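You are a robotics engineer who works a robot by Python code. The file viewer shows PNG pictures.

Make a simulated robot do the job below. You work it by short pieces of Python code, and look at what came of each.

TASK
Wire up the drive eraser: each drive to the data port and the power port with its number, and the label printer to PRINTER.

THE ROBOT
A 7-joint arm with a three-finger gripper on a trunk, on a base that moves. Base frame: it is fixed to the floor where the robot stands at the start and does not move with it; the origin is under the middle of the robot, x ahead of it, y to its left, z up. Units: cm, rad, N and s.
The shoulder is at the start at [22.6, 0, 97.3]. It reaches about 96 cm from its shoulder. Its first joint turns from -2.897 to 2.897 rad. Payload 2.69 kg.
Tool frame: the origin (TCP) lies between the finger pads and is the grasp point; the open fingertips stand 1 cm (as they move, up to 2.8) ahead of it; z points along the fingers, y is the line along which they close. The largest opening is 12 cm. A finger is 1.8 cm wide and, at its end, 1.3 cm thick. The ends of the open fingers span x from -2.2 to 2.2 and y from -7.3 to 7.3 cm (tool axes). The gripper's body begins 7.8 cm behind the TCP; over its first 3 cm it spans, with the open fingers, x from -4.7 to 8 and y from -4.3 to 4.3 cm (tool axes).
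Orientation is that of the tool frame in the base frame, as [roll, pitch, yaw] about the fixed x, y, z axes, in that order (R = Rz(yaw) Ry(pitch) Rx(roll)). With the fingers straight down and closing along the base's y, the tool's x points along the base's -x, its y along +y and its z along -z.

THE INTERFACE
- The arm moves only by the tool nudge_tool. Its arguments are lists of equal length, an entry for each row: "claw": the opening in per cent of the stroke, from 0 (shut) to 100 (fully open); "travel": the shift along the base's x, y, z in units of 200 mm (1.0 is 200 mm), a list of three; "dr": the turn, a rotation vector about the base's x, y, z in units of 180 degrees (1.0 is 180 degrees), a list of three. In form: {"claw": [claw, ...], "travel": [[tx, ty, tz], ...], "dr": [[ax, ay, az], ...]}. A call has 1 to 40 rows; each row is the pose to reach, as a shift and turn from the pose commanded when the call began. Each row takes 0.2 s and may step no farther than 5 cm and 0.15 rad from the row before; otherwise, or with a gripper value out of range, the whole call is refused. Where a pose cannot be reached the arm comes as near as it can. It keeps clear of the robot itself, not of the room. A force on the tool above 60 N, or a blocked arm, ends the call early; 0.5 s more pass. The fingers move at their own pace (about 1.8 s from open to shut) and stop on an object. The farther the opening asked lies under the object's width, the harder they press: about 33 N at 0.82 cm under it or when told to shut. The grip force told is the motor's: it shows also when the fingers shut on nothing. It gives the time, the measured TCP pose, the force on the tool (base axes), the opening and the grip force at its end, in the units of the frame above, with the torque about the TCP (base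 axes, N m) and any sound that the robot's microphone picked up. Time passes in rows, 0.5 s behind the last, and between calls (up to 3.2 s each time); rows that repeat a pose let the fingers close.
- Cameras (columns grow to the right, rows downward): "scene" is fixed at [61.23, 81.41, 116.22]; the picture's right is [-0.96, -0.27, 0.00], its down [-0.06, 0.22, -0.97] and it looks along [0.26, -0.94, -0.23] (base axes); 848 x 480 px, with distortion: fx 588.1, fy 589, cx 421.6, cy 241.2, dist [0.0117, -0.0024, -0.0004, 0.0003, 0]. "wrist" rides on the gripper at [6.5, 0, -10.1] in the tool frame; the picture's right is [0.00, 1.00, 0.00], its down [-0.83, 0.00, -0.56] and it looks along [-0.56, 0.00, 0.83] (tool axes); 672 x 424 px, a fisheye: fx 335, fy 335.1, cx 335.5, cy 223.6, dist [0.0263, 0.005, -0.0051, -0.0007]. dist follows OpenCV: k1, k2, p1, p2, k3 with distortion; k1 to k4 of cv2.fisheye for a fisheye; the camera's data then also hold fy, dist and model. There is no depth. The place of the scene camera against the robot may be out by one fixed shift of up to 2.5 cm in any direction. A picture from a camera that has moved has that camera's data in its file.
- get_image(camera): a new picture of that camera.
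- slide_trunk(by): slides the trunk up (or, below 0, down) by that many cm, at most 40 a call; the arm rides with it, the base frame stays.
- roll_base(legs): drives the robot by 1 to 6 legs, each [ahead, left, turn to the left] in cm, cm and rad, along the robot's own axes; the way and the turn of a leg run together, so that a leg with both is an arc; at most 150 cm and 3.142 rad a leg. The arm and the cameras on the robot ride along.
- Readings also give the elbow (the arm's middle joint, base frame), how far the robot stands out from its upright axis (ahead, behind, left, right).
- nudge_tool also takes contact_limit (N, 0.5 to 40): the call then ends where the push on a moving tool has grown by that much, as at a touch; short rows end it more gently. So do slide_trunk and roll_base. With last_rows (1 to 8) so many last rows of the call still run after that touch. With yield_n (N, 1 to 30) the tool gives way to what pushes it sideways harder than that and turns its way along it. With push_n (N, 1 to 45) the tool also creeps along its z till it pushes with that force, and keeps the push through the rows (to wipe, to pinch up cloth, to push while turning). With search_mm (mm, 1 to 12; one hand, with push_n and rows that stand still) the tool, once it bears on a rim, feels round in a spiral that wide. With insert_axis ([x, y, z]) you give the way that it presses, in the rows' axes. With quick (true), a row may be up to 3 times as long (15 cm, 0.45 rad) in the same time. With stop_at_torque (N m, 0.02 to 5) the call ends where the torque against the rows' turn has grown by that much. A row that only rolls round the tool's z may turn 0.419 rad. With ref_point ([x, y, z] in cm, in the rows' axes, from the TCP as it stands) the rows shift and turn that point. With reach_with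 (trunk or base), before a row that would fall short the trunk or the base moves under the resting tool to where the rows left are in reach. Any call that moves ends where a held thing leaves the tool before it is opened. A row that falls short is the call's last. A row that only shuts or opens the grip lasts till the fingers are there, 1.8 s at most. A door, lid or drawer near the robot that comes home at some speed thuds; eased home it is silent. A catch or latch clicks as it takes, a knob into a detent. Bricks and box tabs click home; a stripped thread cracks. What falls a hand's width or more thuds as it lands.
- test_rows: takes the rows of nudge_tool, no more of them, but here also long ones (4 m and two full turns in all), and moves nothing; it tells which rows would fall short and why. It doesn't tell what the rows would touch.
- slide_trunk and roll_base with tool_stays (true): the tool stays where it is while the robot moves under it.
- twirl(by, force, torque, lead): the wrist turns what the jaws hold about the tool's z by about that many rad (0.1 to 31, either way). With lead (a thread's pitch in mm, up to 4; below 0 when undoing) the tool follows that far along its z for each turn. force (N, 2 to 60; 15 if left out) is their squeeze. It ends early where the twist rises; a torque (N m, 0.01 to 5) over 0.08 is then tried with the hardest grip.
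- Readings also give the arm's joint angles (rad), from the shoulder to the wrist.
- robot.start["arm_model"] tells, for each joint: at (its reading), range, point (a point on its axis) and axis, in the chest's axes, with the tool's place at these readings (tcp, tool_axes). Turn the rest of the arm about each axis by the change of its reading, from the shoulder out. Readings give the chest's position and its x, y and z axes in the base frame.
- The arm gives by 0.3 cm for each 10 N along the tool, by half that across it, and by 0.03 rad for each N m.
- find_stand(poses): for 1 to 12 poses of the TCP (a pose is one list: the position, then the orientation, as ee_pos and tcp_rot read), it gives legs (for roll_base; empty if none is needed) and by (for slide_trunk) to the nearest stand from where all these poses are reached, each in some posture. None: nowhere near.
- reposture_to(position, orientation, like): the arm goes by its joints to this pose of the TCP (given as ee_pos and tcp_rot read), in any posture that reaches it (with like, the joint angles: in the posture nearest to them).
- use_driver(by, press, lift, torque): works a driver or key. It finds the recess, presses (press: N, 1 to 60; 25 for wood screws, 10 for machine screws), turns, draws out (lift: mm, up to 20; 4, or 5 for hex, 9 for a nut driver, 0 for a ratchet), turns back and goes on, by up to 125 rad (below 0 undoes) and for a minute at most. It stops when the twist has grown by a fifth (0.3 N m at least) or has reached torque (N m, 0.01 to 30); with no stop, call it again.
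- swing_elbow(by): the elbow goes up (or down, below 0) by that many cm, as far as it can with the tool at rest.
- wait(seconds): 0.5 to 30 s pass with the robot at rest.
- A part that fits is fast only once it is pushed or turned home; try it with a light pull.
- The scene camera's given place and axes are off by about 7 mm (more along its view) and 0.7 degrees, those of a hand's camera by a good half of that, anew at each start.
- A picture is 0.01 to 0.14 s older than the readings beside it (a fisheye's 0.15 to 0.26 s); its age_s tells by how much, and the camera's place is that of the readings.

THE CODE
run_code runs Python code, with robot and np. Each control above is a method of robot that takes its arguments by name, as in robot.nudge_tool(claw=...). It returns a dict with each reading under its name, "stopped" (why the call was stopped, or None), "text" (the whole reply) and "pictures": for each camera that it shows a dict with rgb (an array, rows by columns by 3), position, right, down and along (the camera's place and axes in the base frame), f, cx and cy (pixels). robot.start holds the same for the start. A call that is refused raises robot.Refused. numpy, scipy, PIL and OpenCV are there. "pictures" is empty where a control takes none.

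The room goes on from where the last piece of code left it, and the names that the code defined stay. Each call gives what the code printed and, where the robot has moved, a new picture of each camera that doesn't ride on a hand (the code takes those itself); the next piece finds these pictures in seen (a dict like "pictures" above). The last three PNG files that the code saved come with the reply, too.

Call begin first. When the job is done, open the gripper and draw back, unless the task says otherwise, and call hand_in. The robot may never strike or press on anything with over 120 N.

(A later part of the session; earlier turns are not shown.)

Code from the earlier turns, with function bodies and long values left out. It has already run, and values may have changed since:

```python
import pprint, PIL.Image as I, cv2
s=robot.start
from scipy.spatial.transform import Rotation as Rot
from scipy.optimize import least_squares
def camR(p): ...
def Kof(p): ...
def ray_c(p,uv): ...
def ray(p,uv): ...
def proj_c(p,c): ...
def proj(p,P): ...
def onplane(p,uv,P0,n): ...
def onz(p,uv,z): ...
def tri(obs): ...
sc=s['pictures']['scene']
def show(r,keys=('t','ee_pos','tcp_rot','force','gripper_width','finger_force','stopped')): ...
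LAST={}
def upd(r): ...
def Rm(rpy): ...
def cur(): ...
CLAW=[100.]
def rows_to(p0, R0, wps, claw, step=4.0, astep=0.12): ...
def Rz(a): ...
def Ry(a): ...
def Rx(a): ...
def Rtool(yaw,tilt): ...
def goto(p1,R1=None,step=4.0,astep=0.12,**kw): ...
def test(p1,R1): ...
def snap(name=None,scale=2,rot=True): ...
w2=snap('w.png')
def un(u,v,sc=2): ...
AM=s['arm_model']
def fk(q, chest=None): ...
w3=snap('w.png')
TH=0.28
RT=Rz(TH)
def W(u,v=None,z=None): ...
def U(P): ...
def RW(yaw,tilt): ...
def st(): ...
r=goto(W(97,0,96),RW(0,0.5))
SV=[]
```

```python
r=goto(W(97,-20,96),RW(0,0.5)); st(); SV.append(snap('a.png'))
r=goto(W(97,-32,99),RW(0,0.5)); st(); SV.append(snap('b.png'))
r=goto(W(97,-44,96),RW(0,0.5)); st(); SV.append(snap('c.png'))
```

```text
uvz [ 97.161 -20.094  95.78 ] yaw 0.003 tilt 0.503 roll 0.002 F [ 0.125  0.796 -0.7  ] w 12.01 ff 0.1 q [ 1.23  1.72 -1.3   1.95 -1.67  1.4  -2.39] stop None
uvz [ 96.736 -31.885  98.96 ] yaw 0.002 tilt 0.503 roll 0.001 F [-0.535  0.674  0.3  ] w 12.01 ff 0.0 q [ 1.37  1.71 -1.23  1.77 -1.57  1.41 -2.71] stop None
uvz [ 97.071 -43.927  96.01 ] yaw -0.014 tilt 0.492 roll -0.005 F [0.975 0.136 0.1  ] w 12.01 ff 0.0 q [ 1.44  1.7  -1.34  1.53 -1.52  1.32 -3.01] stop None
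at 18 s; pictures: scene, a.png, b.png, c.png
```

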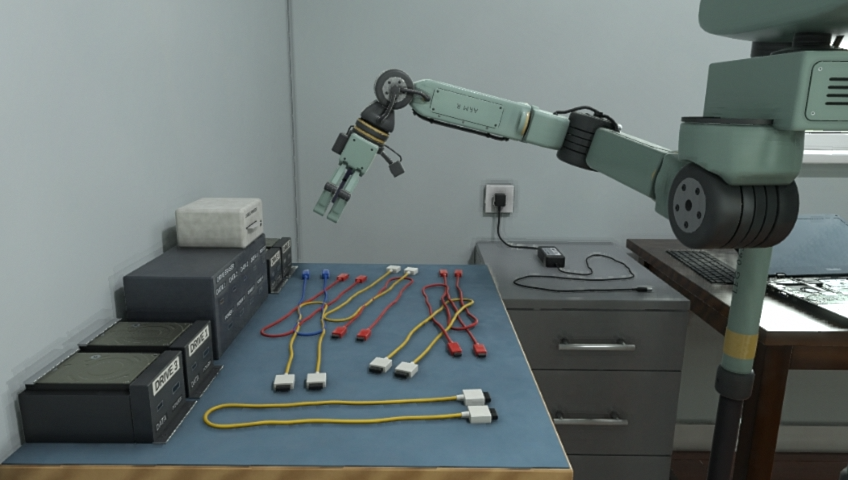

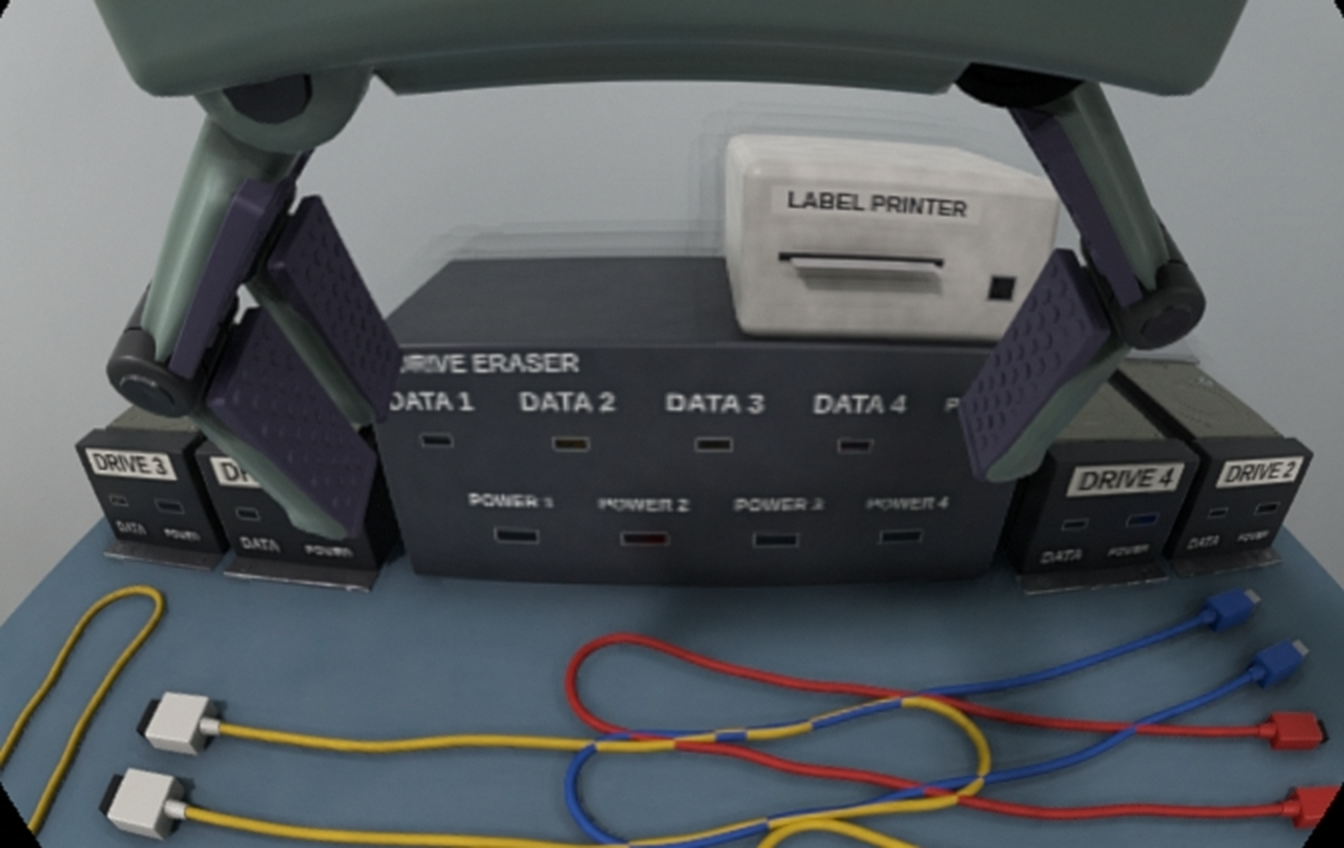

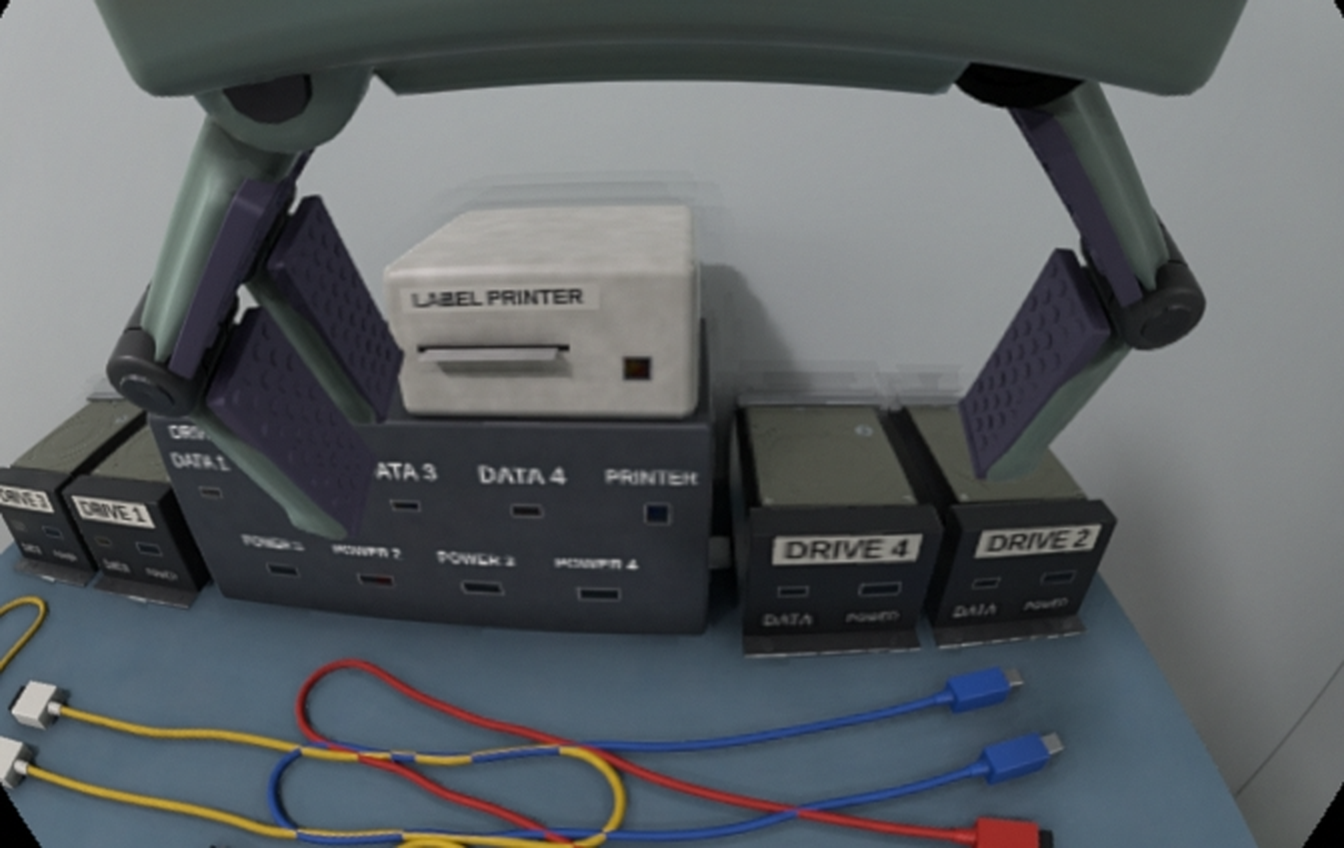

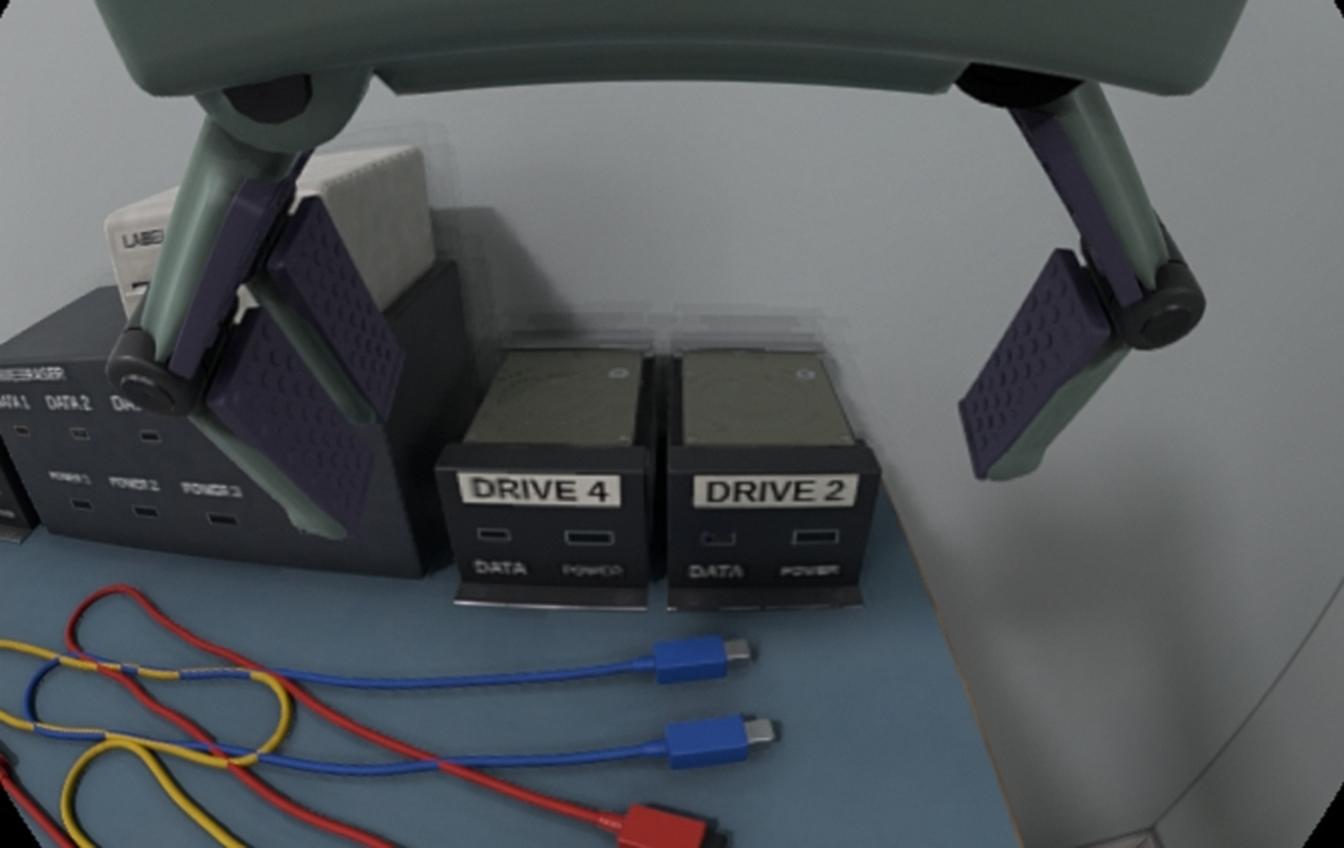

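```python
RNG=np.array(AM['range'])
def chest():
    return np.array(LAST['chest position']),np.array(LAST['chest axes']).T
CH=chest()
def fkw(q):
    pts,t,R=fk(q); return pts@CH[1].T+CH[0],CH[1]@t+CH[0],CH[1]@R
def ik(p,R,q0,w=0.02):
    def f(q):
        _,t,Rq=fkw(q)
        return np.r_[t-p,30*Rot.from_matrix(Rq@R.T).as_rotvec(),w*(q-q0)]
    r=least_squares(f,np.clip(q0,RNG[:,0]+1e-3,RNG[:,1]-1e-3),bounds=(RNG[:,0],RNG[:,1]))
    return r.x,np.linalg.norm(r.fun[:6])
print(fkw(LAST['joint angles'])[1],LAST['ee_pos'])
# plug positions, rough
for nm,uv in [('Ya1',(570,550)),('Ya2',(622,547)),('Yb1',(672,293)),('Yb2',(677,328)),('Yc1',(734,408)),('Yc2',(718,447)),('Ra1',(856,338)),('Ra2',(853,376)),('Rb1',(805,527)),('Rb2',(805,574)),('Yd1',(1187,407)),('Yd2',(1187,442)),('Rc1',(1195,508)),('Rc2',(1202,540))]:
    print(nm,U(onz(w3,[un(*uv)],84.3)[0]))
qf=np.array([1.2,1.8,-1.3,1.95,1.47,-1.5,0.74])
for u,v,z,y in [(104,8,89,0),(104,-20,89,0),(104,-52,89,0),(104,-33,101,0),(73,4,86.5,3.14),(76,-10,86.5,1.7),(73,-10,86.5,1.7),(75,-50,86.5,-1.57),(100,-46,86.5,-1.57),(95,-3,86.5,1.57)]:
    q0=qf.copy(); q0[6]-=y
    q,e=ik(W(u,v,z),RW(y,0.2),q0); print((u,v,z,y),q,round(e,3),U(fkw(q)[0][3]))
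```

```text
[105.338 -15.367  96.072] [105.43, -15.39, 96.01]
Ya1 [74.802  5.548 84.3  ]
Ya2 [75.068  1.978 84.3  ]
Yb1 [96.046 -1.407 84.3  ]
Yb2 [92.632 -1.806 84.3  ]
Yc1 [85.588 -6.016 84.3  ]
Yc2 [82.464 -4.737 84.3  ]
Ra1 [ 91.777 -16.147  84.3  ]
Ra2 [ 88.304 -15.435  84.3  ]
Rb1 [ 76.382 -10.651  84.3  ]
Rb2 [ 73.049 -10.44   84.3  ]
Yd1 [ 85.412 -47.855  84.3  ]
Yd2 [ 82.009 -46.493  84.3  ]
Rc1 [ 75.984 -45.32   84.3  ]
Rc2 [ 73.167 -45.271  84.3  ]
(104, 8, 89, 0) [ 0.4    1.697 -1.471  1.388  1.509 -1.582  0.988] 0.0 [ 77.065 -20.134 107.365]
(104, -20, 89, 0) [ 0.92   1.666 -1.43   1.465  1.546 -1.55   0.55 ] 0.0 [ 67.279 -35.812 106.413]
(104, -52, 89, 0) [ 0.904  1.654 -1.359  0.525  1.503 -1.563 -0.378] 0.0 [ 67.692 -35.454 106.211]
(104, -33, 101, 0) [ 0.964  1.802 -1.299  1.112  1.627 -1.717  0.185] 0.0 [ 65.485 -36.11  111.658]
(73, 4, 86.5, 3.14) [ 0.775  1.807 -1.475  2.232  2.015 -1.524 -1.694] 0.0 [ 70.238 -31.373 111.262]
(76, -10, 86.5, 1.7) [ 1.324  1.644 -1.38   2.331  1.881 -1.502 -0.678] 0.0 [ 54.929 -43.354 105.785]
(73, -10, 86.5, 1.7) [ 1.386  1.651 -1.362  2.421  1.902 -1.488 -0.651] 0.0 [ 52.778 -44.013 106.093]
(75, -50, 86.5, -1.57) [ 1.78   1.713 -1.495  1.859  1.53  -1.619  1.648] 0.0 [ 38.853 -44.957 107.878]
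(100, -46, 86.5, -1.57) [ 1.037  1.677 -1.539  1.051  1.447 -1.653  1.571] 0.0 [ 64.063 -38.457 106.423]
(95, -3, 86.5, 1.57) [ 0.816  1.601 -1.418  1.707  1.746 -1.561 -0.666] 0.0 [ 70.01  -33.262 104.115]
at 18 s; pictures: none, as the robot has not moved
```

```python
CMD=[*cur()]
def goto(p1,R1=None,step=4.0,astep=0.12,via=(),hold=0,**kw):
    p0,R0=CMD
    if R1 is None: R1=R0
    p1=np.array(p1,float)
    rw=rows_to(p0,R0,list(via)+[(p1,R1)]*(1+hold),CLAW[0],step,astep)
    r=upd(robot.nudge_tool(**rw,**kw))
    if r['stopped'] or 'out of reach' in r['text'] or 'push_n' in kw or 'yield_n' in kw or 'now the measured' in r['text']:
        CMD[:]=cur()
        if r['stopped']: print('STOP',r['stopped'])
        if 'out of reach' in r['text']: print(r['text'])
    else: CMD[:]=[p1,R1]
    return r
r=goto(W(85,-25,112),RW(0,0.6)); st()
qa=np.array([1.3,1.9,-1.2,1.9,-1.6,0.2,-2.4]); qb=np.array([1.3,1.9,-1.2,1.9,1.5,-0.2,0.74])
for q in (qa,qb):
    pts,t,R=fkw(q); print(U(t),U(pts[3]),U(pts[5]))
def repost(q):
    pts,t,R=fkw(q)
    r=upd(robot.reposture_to(position=t.tolist(),orientation=Rot.from_matrix(R).as_euler('xyz').tolist(),like=list(map(float,q))))
    CMD[:]=cur(); st(); return r
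```

```text
uvz [ 85.019 -25.228 112.   ] yaw 0.011 tilt 0.604 roll -0.001 F [-0.316 -0.013 -0.9  ] w 12.01 ff 0.0 q [ 1.61  1.9  -0.91  2.03 -1.29  1.47 -2.54] stop None
[102.564  -7.011 125.738] [ 54.991 -40.978 115.343] [ 83.43  -20.685 124.737]
[102.653  -7.14  125.827] [ 54.991 -40.978 115.343] [ 83.433 -20.686 124.73 ]
at 20 s; pictures: scene
```

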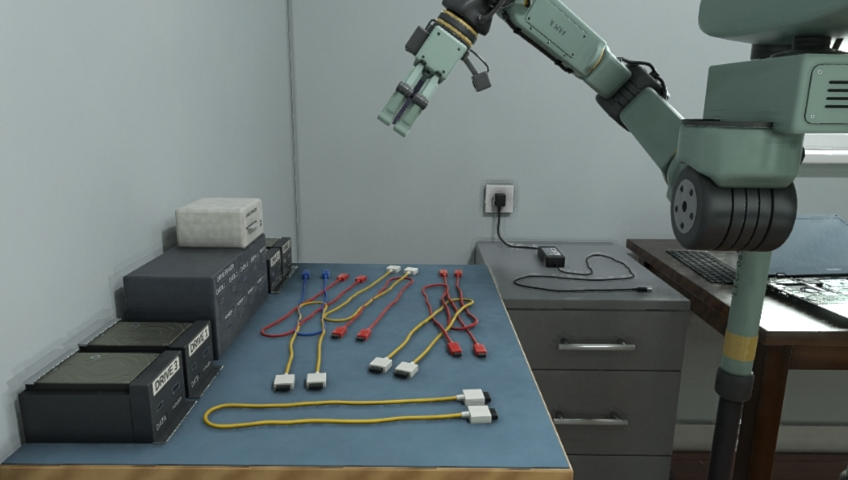

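```python
qa=np.array([1.5,1.9,-1.2,2.25,-1.5,0.25,-2.4]); qb=np.array([1.5,1.9,-1.2,2.25,1.64,-0.25,0.74])
for q in (qa,qb):
    pts,t,R=fkw(q); print(U(t),U(pts[3]),U(pts[5]))
repost(qa); repost(qb)
qc,e=ik(W(85,-20,108),RW(0,0.5),np.array([1.5,1.9,-1.2,2.2,1.7,-1.4,0.74])); print(qc,e)
repost(qc)
```

```text
[ 92.406  -3.103 115.418] [ 48.478 -42.758 115.343] [ 75.029 -18.503 119.287]
[ 92.403  -3.096 115.421] [ 48.478 -42.758 115.343] [ 75.03  -18.503 119.28 ]
uvz [ 92.478  -3.087 115.31 ] yaw 0.669 tilt 1.404 roll 0.318 F [-0.386 -0.617  0.1  ] w 12.01 ff 0.1 q [ 1.49  1.88 -1.19  2.25 -1.52  0.28 -2.38] stop None
uvz [ 92.489  -3.049 115.3  ] yaw 0.670 tilt 1.409 roll 0.317 F [ 0.837 -0.345 -1.6  ] w 12.01 ff 0.0 q [ 1.47  1.83 -1.17  2.25  1.58 -0.33  0.77] stop None
[ 1.522  1.942 -0.987  2.104  1.86  -1.468  0.752] 4.763913160057893e-06
uvz [ 84.99  -19.975 108.03 ] yaw -0.006 tilt 0.498 roll -0.003 F [0.66  0.123 0.1  ] w 12.01 ff 0.0 q [ 1.49  1.9  -0.97  2.1   1.83 -1.52  0.77] stop None
at 28 s; pictures: scene
```

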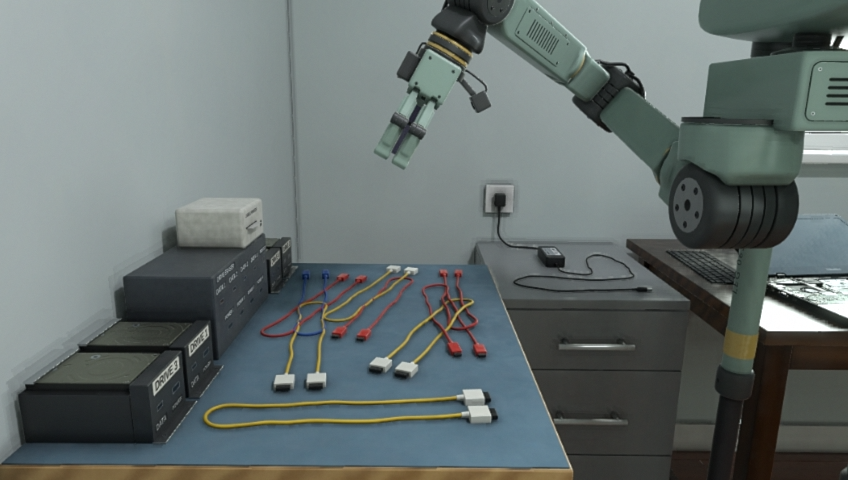

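```python
def snap(name=None,scale=2,rot=True):
    p=robot.get_image(camera='wrist')['pictures']['wrist']
    p['ee']=cur(); p['cmd']=(CMD[0].copy(),CMD[1].copy()); p['q']=np.array(LAST['joint angles'])
    if name:
        im=I.fromarray(p['rgb']).resize((672*scale,424*scale),I.LANCZOS)
        if rot: im=im.rotate(180)
        im.save(name)
    return p
def settle(t=0.5): return upd(robot.wait(seconds=t))
CAL=[]
views=[(99,-22,95,0,0.5),(100,-16,92,0,0.55),(100,-28,92,0,0.55),(98,-22,94,0.6,0.5),(98,-22,94,-0.6,0.5),(99,-22,95,0,0.2),(97,-22,96,0,0.8),(99,-33,100,0,0.5),(99,-33,94,0,0.3),(101,-45,91,0,0.5),(101,-50,91,0,0.3),(100,-42,92,-0.5,0.4),(97,-30,95,0,0.4),(100,-10,93,0,0.4),(101,-2,91,0,0.5),(101,5,91,0,0.3),(100,1,92,0.5,0.4),(100,1,92,-0.5,0.4)]
for (u,v,z,y,t) in views:
    goto(W(u,v,z),RW(y,t)); settle(); CAL.append(snap())
    print(U(cur()[0])-[u,v,z],Rot.from_matrix(cur()[1]@CMD[1].T).as_rotvec(),U(fkw(LAST['joint angles'])[1])-[u,v,z],U(LAST['chest position']))
def mosaic(ims,cols,name):
    h,w=ims[0].shape[:2]; rows=(len(ims)+cols-1)//cols
    M=np.zeros((rows*h,cols*w,3),np.uint8)
    for i,a in enumerate(ims): M[i//cols*h:i//cols*h+h,i%cols*w:i%cols*w+w]=a
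    I.fromarray(M).save(name)
mosaic([p['rgb'][::-1,::-1] for p in CAL[:9]],3,'a.png'); mosaic([p['rgb'][::-1,::-1] for p in CAL[9:]],3,'b.png')
```

```text
[-0.016 -0.22   0.1  ] [-0.001 -0.005  0.006] [-0.076 -0.029  0.243] [ 32.828  -9.482 102.32 ]
[ 0.037 -0.134  0.08 ] [0.005 0.001 0.004] [-0.002 -0.007  0.233] [ 32.825  -9.491 102.29 ]
[0.164 0.113 0.04 ] [0.006 0.001 0.004] [0.12  0.283 0.346] [ 32.869  -9.556 102.16 ]
[ 0.065  0.2   -0.07 ] [ 0.003 -0.001  0.002] [-0.046  0.096 -0.255] [ 32.85   -9.477 102.54 ]
[ 0.019 -0.067  0.02 ] [ 0.004 -0.008  0.004] [-0.007  0.125  0.048] [ 32.901  -9.482 102.4  ]
[ 0.09  -0.105  0.03 ] [0.009 0.002 0.002] [-0.036  0.099  0.043] [ 32.901  -9.482 102.42 ]
[ 0.008 -0.037  0.06 ] [ 0.002 -0.004  0.003] [0.046 0.152 0.327] [ 32.945  -9.546 102.25 ]
[ 0.209 -0.127  0.08 ] [0.001 0.    0.009] [0.212 0.086 0.072] [ 32.878  -9.454 102.48 ]
[ 0.112  0.078 -0.08 ] [ 0.009 -0.006  0.011] [0.089 0.115 0.288] [ 32.889  -9.416 102.12 ]
[-0.037 -0.046 -0.34 ] [0.006 0.002 0.006] [-0.055  0.102 -0.266] [ 32.868  -9.451 102.56 ]
[ 0.162  0.11  -0.08 ] [0.006 0.003 0.009] [ 0.041  0.116 -0.232] [ 32.868  -9.451 102.56 ]
[ 0.172 -0.082  0.11 ] [-0.001 -0.003  0.006] [0.108 0.101 0.082] [ 32.871  -9.442 102.52 ]
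[-0.029 -0.163 -0.15 ] [0.006 0.001 0.003] [-0.013  0.007  0.07 ] [ 32.849  -9.519 102.17 ]
[ 0.141  0.089 -0.02 ] [0.004 0.    0.002] [0.138 0.228 0.195] [ 32.791  -9.429 102.31 ]
[-0.057  0.089 -0.02 ] [ 0.002 -0.001  0.011] [-0.041  0.076  0.157] [ 32.791  -9.429 102.28 ]
[-0.095 -0.24  -0.01 ] [ 0.004 -0.002  0.008] [-0.11   0.007  0.041] [ 33.014  -9.452 102.44 ]
[-0.03  -0.071 -0.11 ] [0.009 0.001 0.004] [-0.021 -0.021  0.115] [ 32.926  -9.541 102.18 ]
[-0.002 -0.048 -0.15 ] [ 0.001 -0.004  0.005] [-0.022  0.12   0.088] [ 32.926  -9.541 102.14 ]
at 62 s; pictures: scene
```

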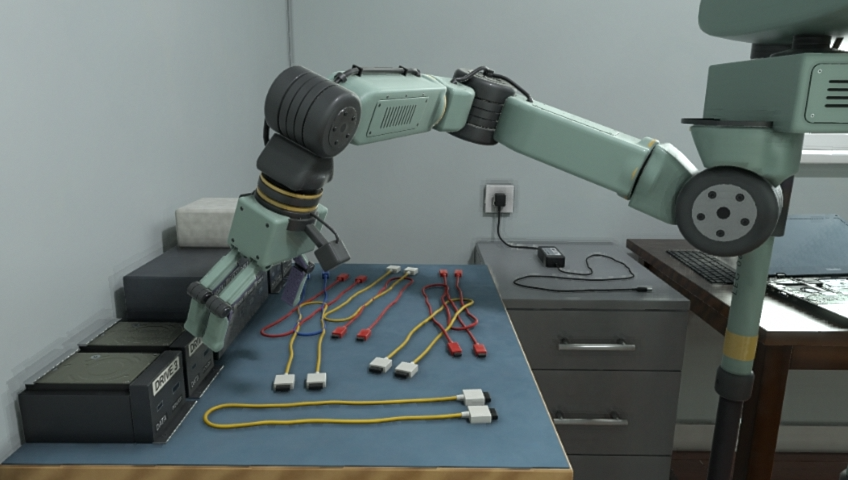

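```python
goto(W(94,0,96),RW(0,0.4)); st()
obs={'D3d':[(0,456,534),(1,119,500)],'D3p':[(0,545,538),(1,169,506)],'D1d':[(0,669,540),(1,248,514)],'D1p':[(0,764,540),(2,148,548)],
'Ed1':[(0,936,454),(1,437,440),(2,210,492)],'Ed2':[(1,571,444),(3,80,434)],'Ed3':[(0,1146,450),(1,714,445),(2,405,505),(3,150,436)],'Ed4':[(0,1226,448),(1,855,445),(2,527,511)],'Epr':[(0,1291,445),(2,657,513)],
'Ep1':[(0,971,538),(1,517,536),(2,283,570),(3,81,505)],'Ep2':[(0,1070,534),(1,645,538),(2,376,580),(3,145,512)],'Ep3':[(0,1154,526),(1,776,540),(2,482,587),(3,222,519)],'Ep4':[(0,1226,520),(1,900,537),(2,599,594)],
'D4d':[(1,1074,524),(2,793,591),(3,493,534)],'D4p':[(1,1142,519),(2,880,588),(3,589,537)],'D2d':[(1,1217,513),(2,985,583),(3,718,538)],'D2p':[(1,1267,508),(2,1057,577),(3,815,537)],'Pr':[(0,1326,331),(1,1002,288),(2,637,368)]}
PORT={}
for k,o in obs.items():
    X,e=tri([(SV[i],np.array(un(a,b))) for i,a,b in o]); PORT[k]=U(X); print(k,U(X),np.abs(e).max())
import os; print(os.listdir('.'))
```

```text
uvz [94.08   0.021 96.06 ] yaw 0.009 tilt 0.408 roll 0.006 F [ 0.068 -0.124 -0.6  ] w 12.01 ff 0.0 q [ 0.82  1.84 -1.34  1.98  1.54 -1.51  1.19] stop None
D3d [108.182   9.075  84.234] 0.2
D3p [108.091   5.119  84.26 ] 0.1
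D1d [108.104  -0.08   84.222] 0.4
D1p [107.546  -3.951  84.7  ] 0.0
Ed1 [107.614 -10.645  88.751] 4.1
Ed2 [106.889 -16.376  89.165] 0.7
Ed3 [107.254 -21.1    88.934] 5.7
Ed4 [107.252 -26.398  88.842] 4.8
Epr [107.228 -31.368  88.86 ] 0.4
Ep1 [107.423 -13.304  84.458] 4.5
Ep2 [107.329 -18.499  84.491] 5.2
Ep3 [107.26  -23.68   84.534] 5.7
Ep4 [107.32  -29.006  84.345] 4.4
D4d [106.529 -37.126  85.229] 1.1
D4p [106.478 -40.947  85.241] 1.3
D2d [106.423 -45.929  85.211] 1.2
D2p [106.315 -49.713  85.264] 1.3
Pr [107.078 -30.945  95.134] 5.3
['now.json', '.link', '.new', 'a.png', '.mark', 'c.png', 's.png', 'w.png', '.shown', 'printed.txt', 'pics', 'b.png']
at 63 s; pictures: scene
```

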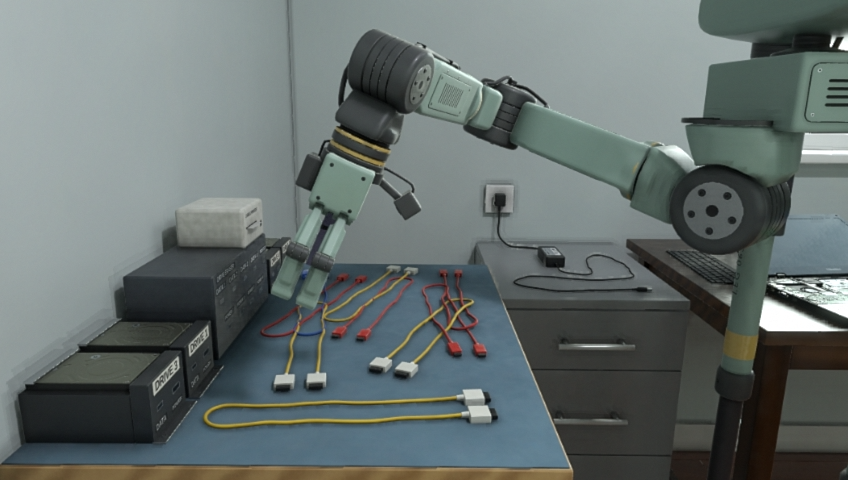

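View /workdir/runs/start0/a.png

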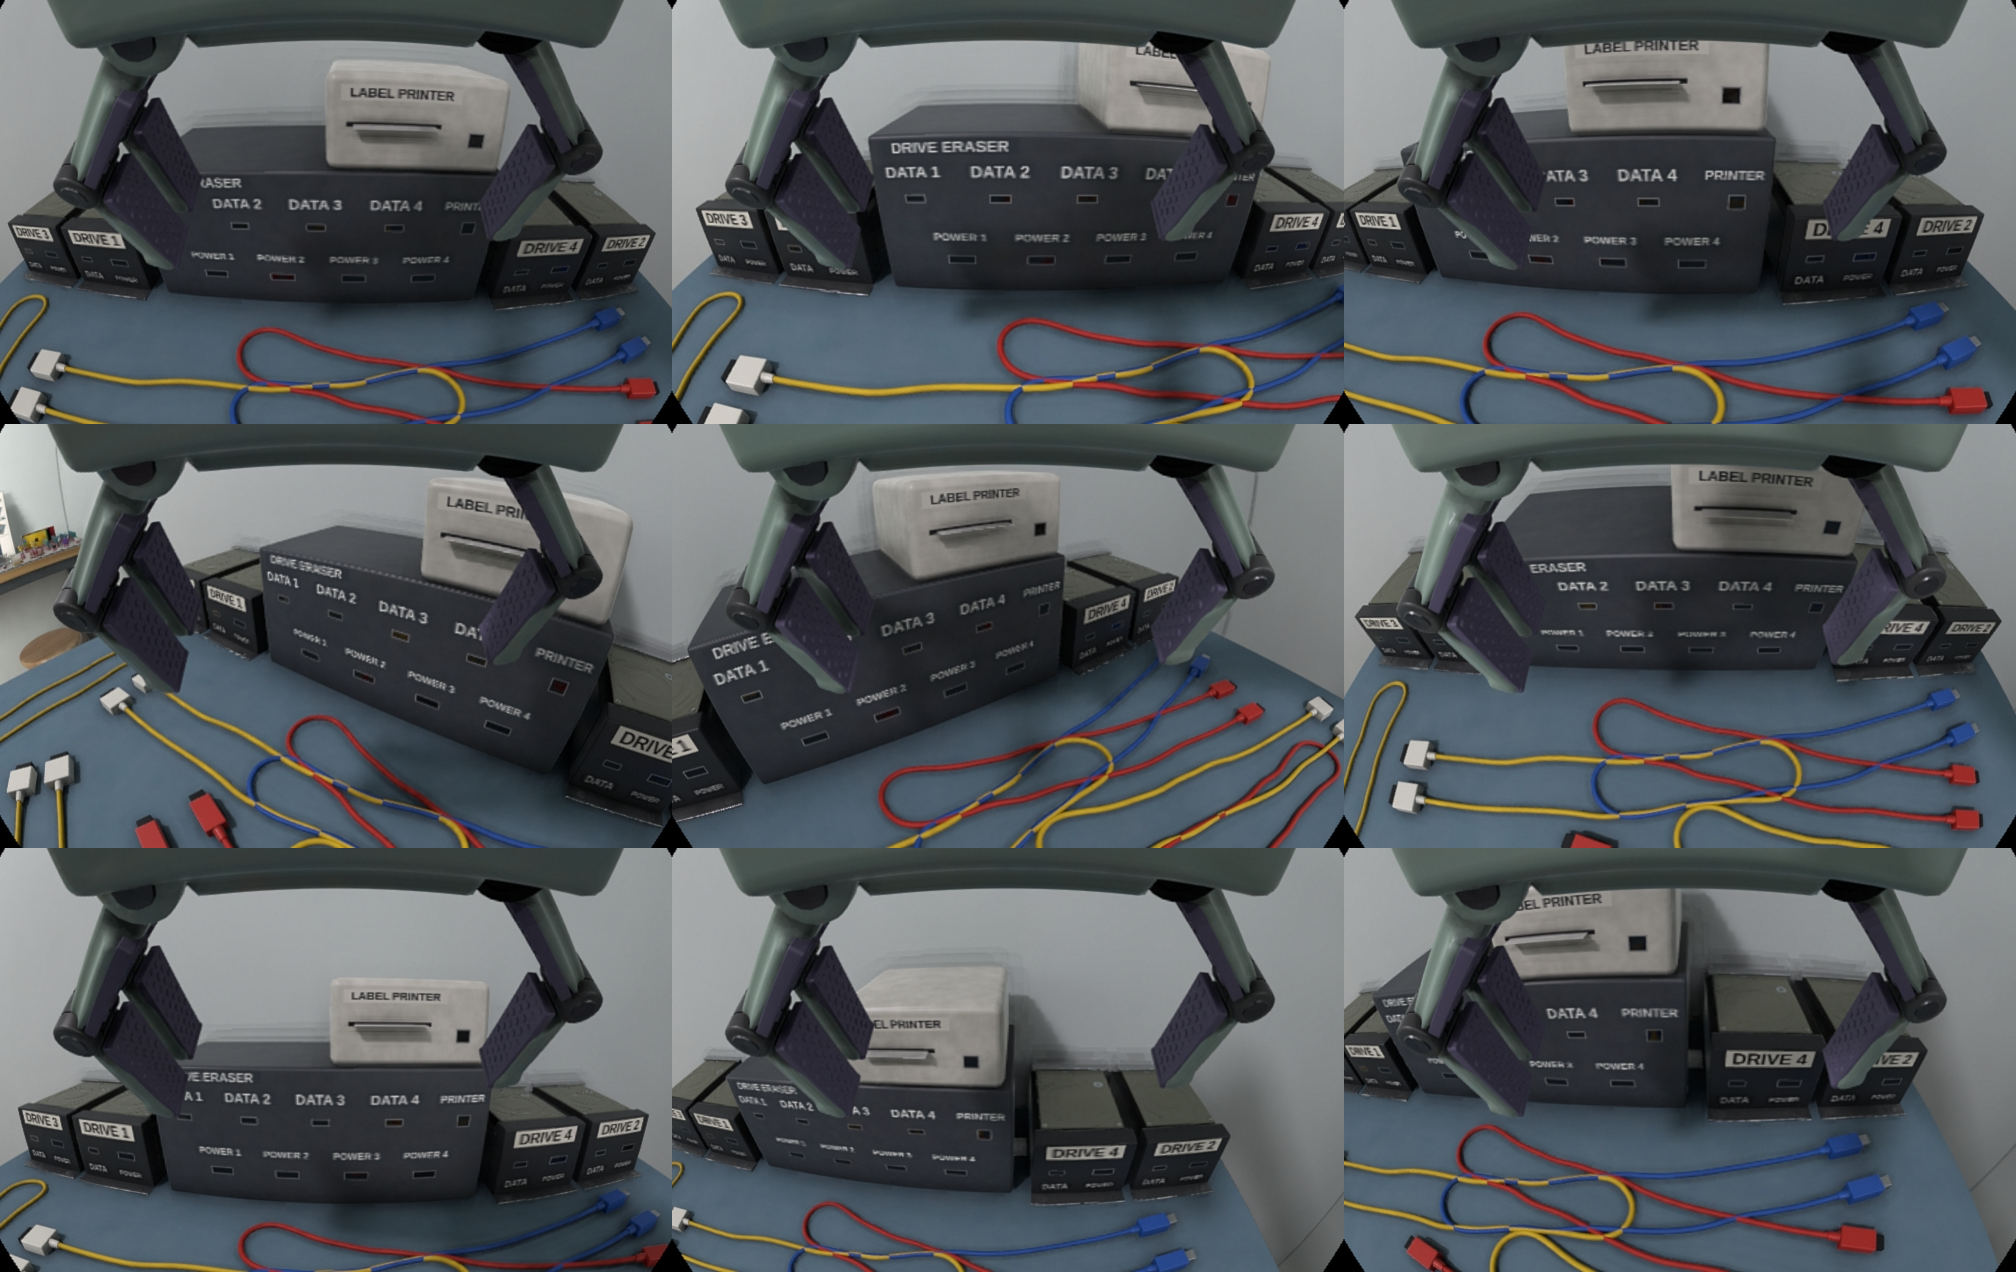

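View /workdir/runs/start0/b.png

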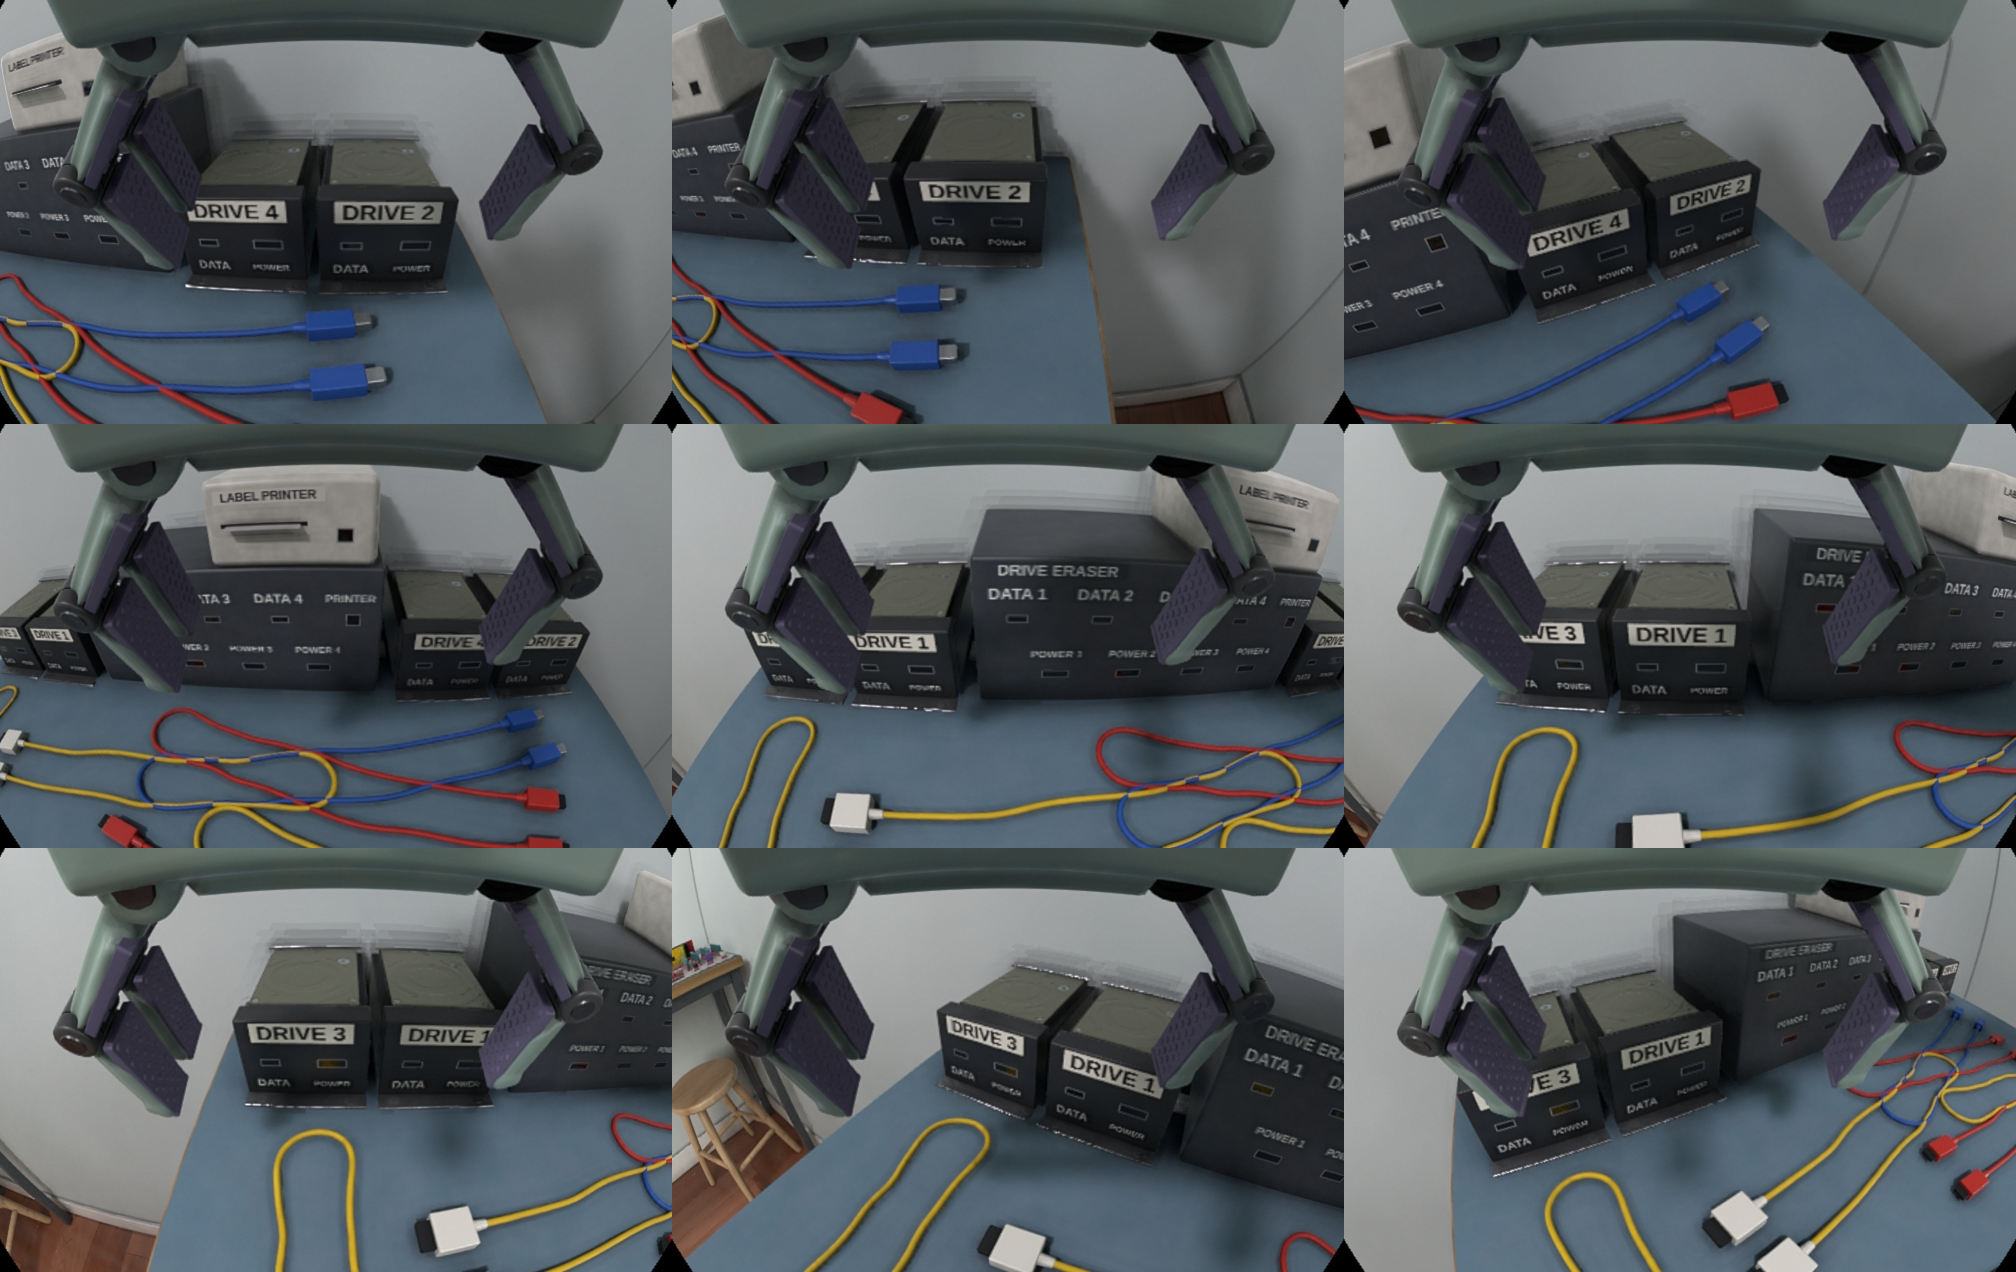

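```python
def rectify(p,O,ex,ey,wx,wy,ppc=40):
    # O world centre, ex right, ey down
    xs=(np.arange(int(wx*ppc))-(int(wx*ppc)-1)/2)/ppc; ys=(np.arange(int(wy*ppc))-(int(wy*ppc)-1)/2)/ppc
    X,Y=np.meshgrid(xs,ys)
    P=O+X.reshape(-1,1)*ex+Y.reshape(-1,1)*ey
    uv=proj(p,P).astype(np.float32).reshape(len(ys),len(xs),2)
    return cv2.remap(p['rgb'],uv[...,0],uv[...,1],cv2.INTER_CUBIC)
EU,EV,EZ=W(1,0,0),W(0,1,0),np.array([0,0,1.])
def face(p,c,wx=5,wy=3,ppc=40): return rectify(p,W(c),-EV,-EZ,wx,wy,ppc)
def gam(a,g=0.6,m=255.): return (np.clip(a/m,0,1)**g*255).astype(np.uint8)
ims=[]
for i,k in [(1,'Ed1'),(1,'Ed2'),(1,'Ep1'),(1,'Ep2'),(2,'Epr'),(2,'Pr'),(9,'D4d'),(9,'D4p'),(9,'D2d'),(9,'D2p'),(14,'D1d'),(14,'D1p')]:
    ims.append(gam(face(CAL[i],PORT[k],4,3,100),0.7,150))
mosaic(ims,4,'r1.png')
for p in CAL[:3]:
    e,R=p['ee']; print(R.T@(p['position']-e), R.T@camR(p))
```

```text
[  6.314  -0.138 -10.094] [[ 0.003 -0.832 -0.555]
 [ 1.     0.003  0.001]
 [ 0.001 -0.555  0.832]]
[  6.364  -0.137 -10.096] [[ 0.004 -0.831 -0.557]
 [ 1.     0.002  0.004]
 [-0.002 -0.557  0.831]]
[  6.264  -0.198 -10.189] [[ 0.003 -0.833 -0.554]
 [ 1.     0.002  0.001]
 [ 0.    -0.554  0.833]]
at 63 s; pictures: r1.png
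```

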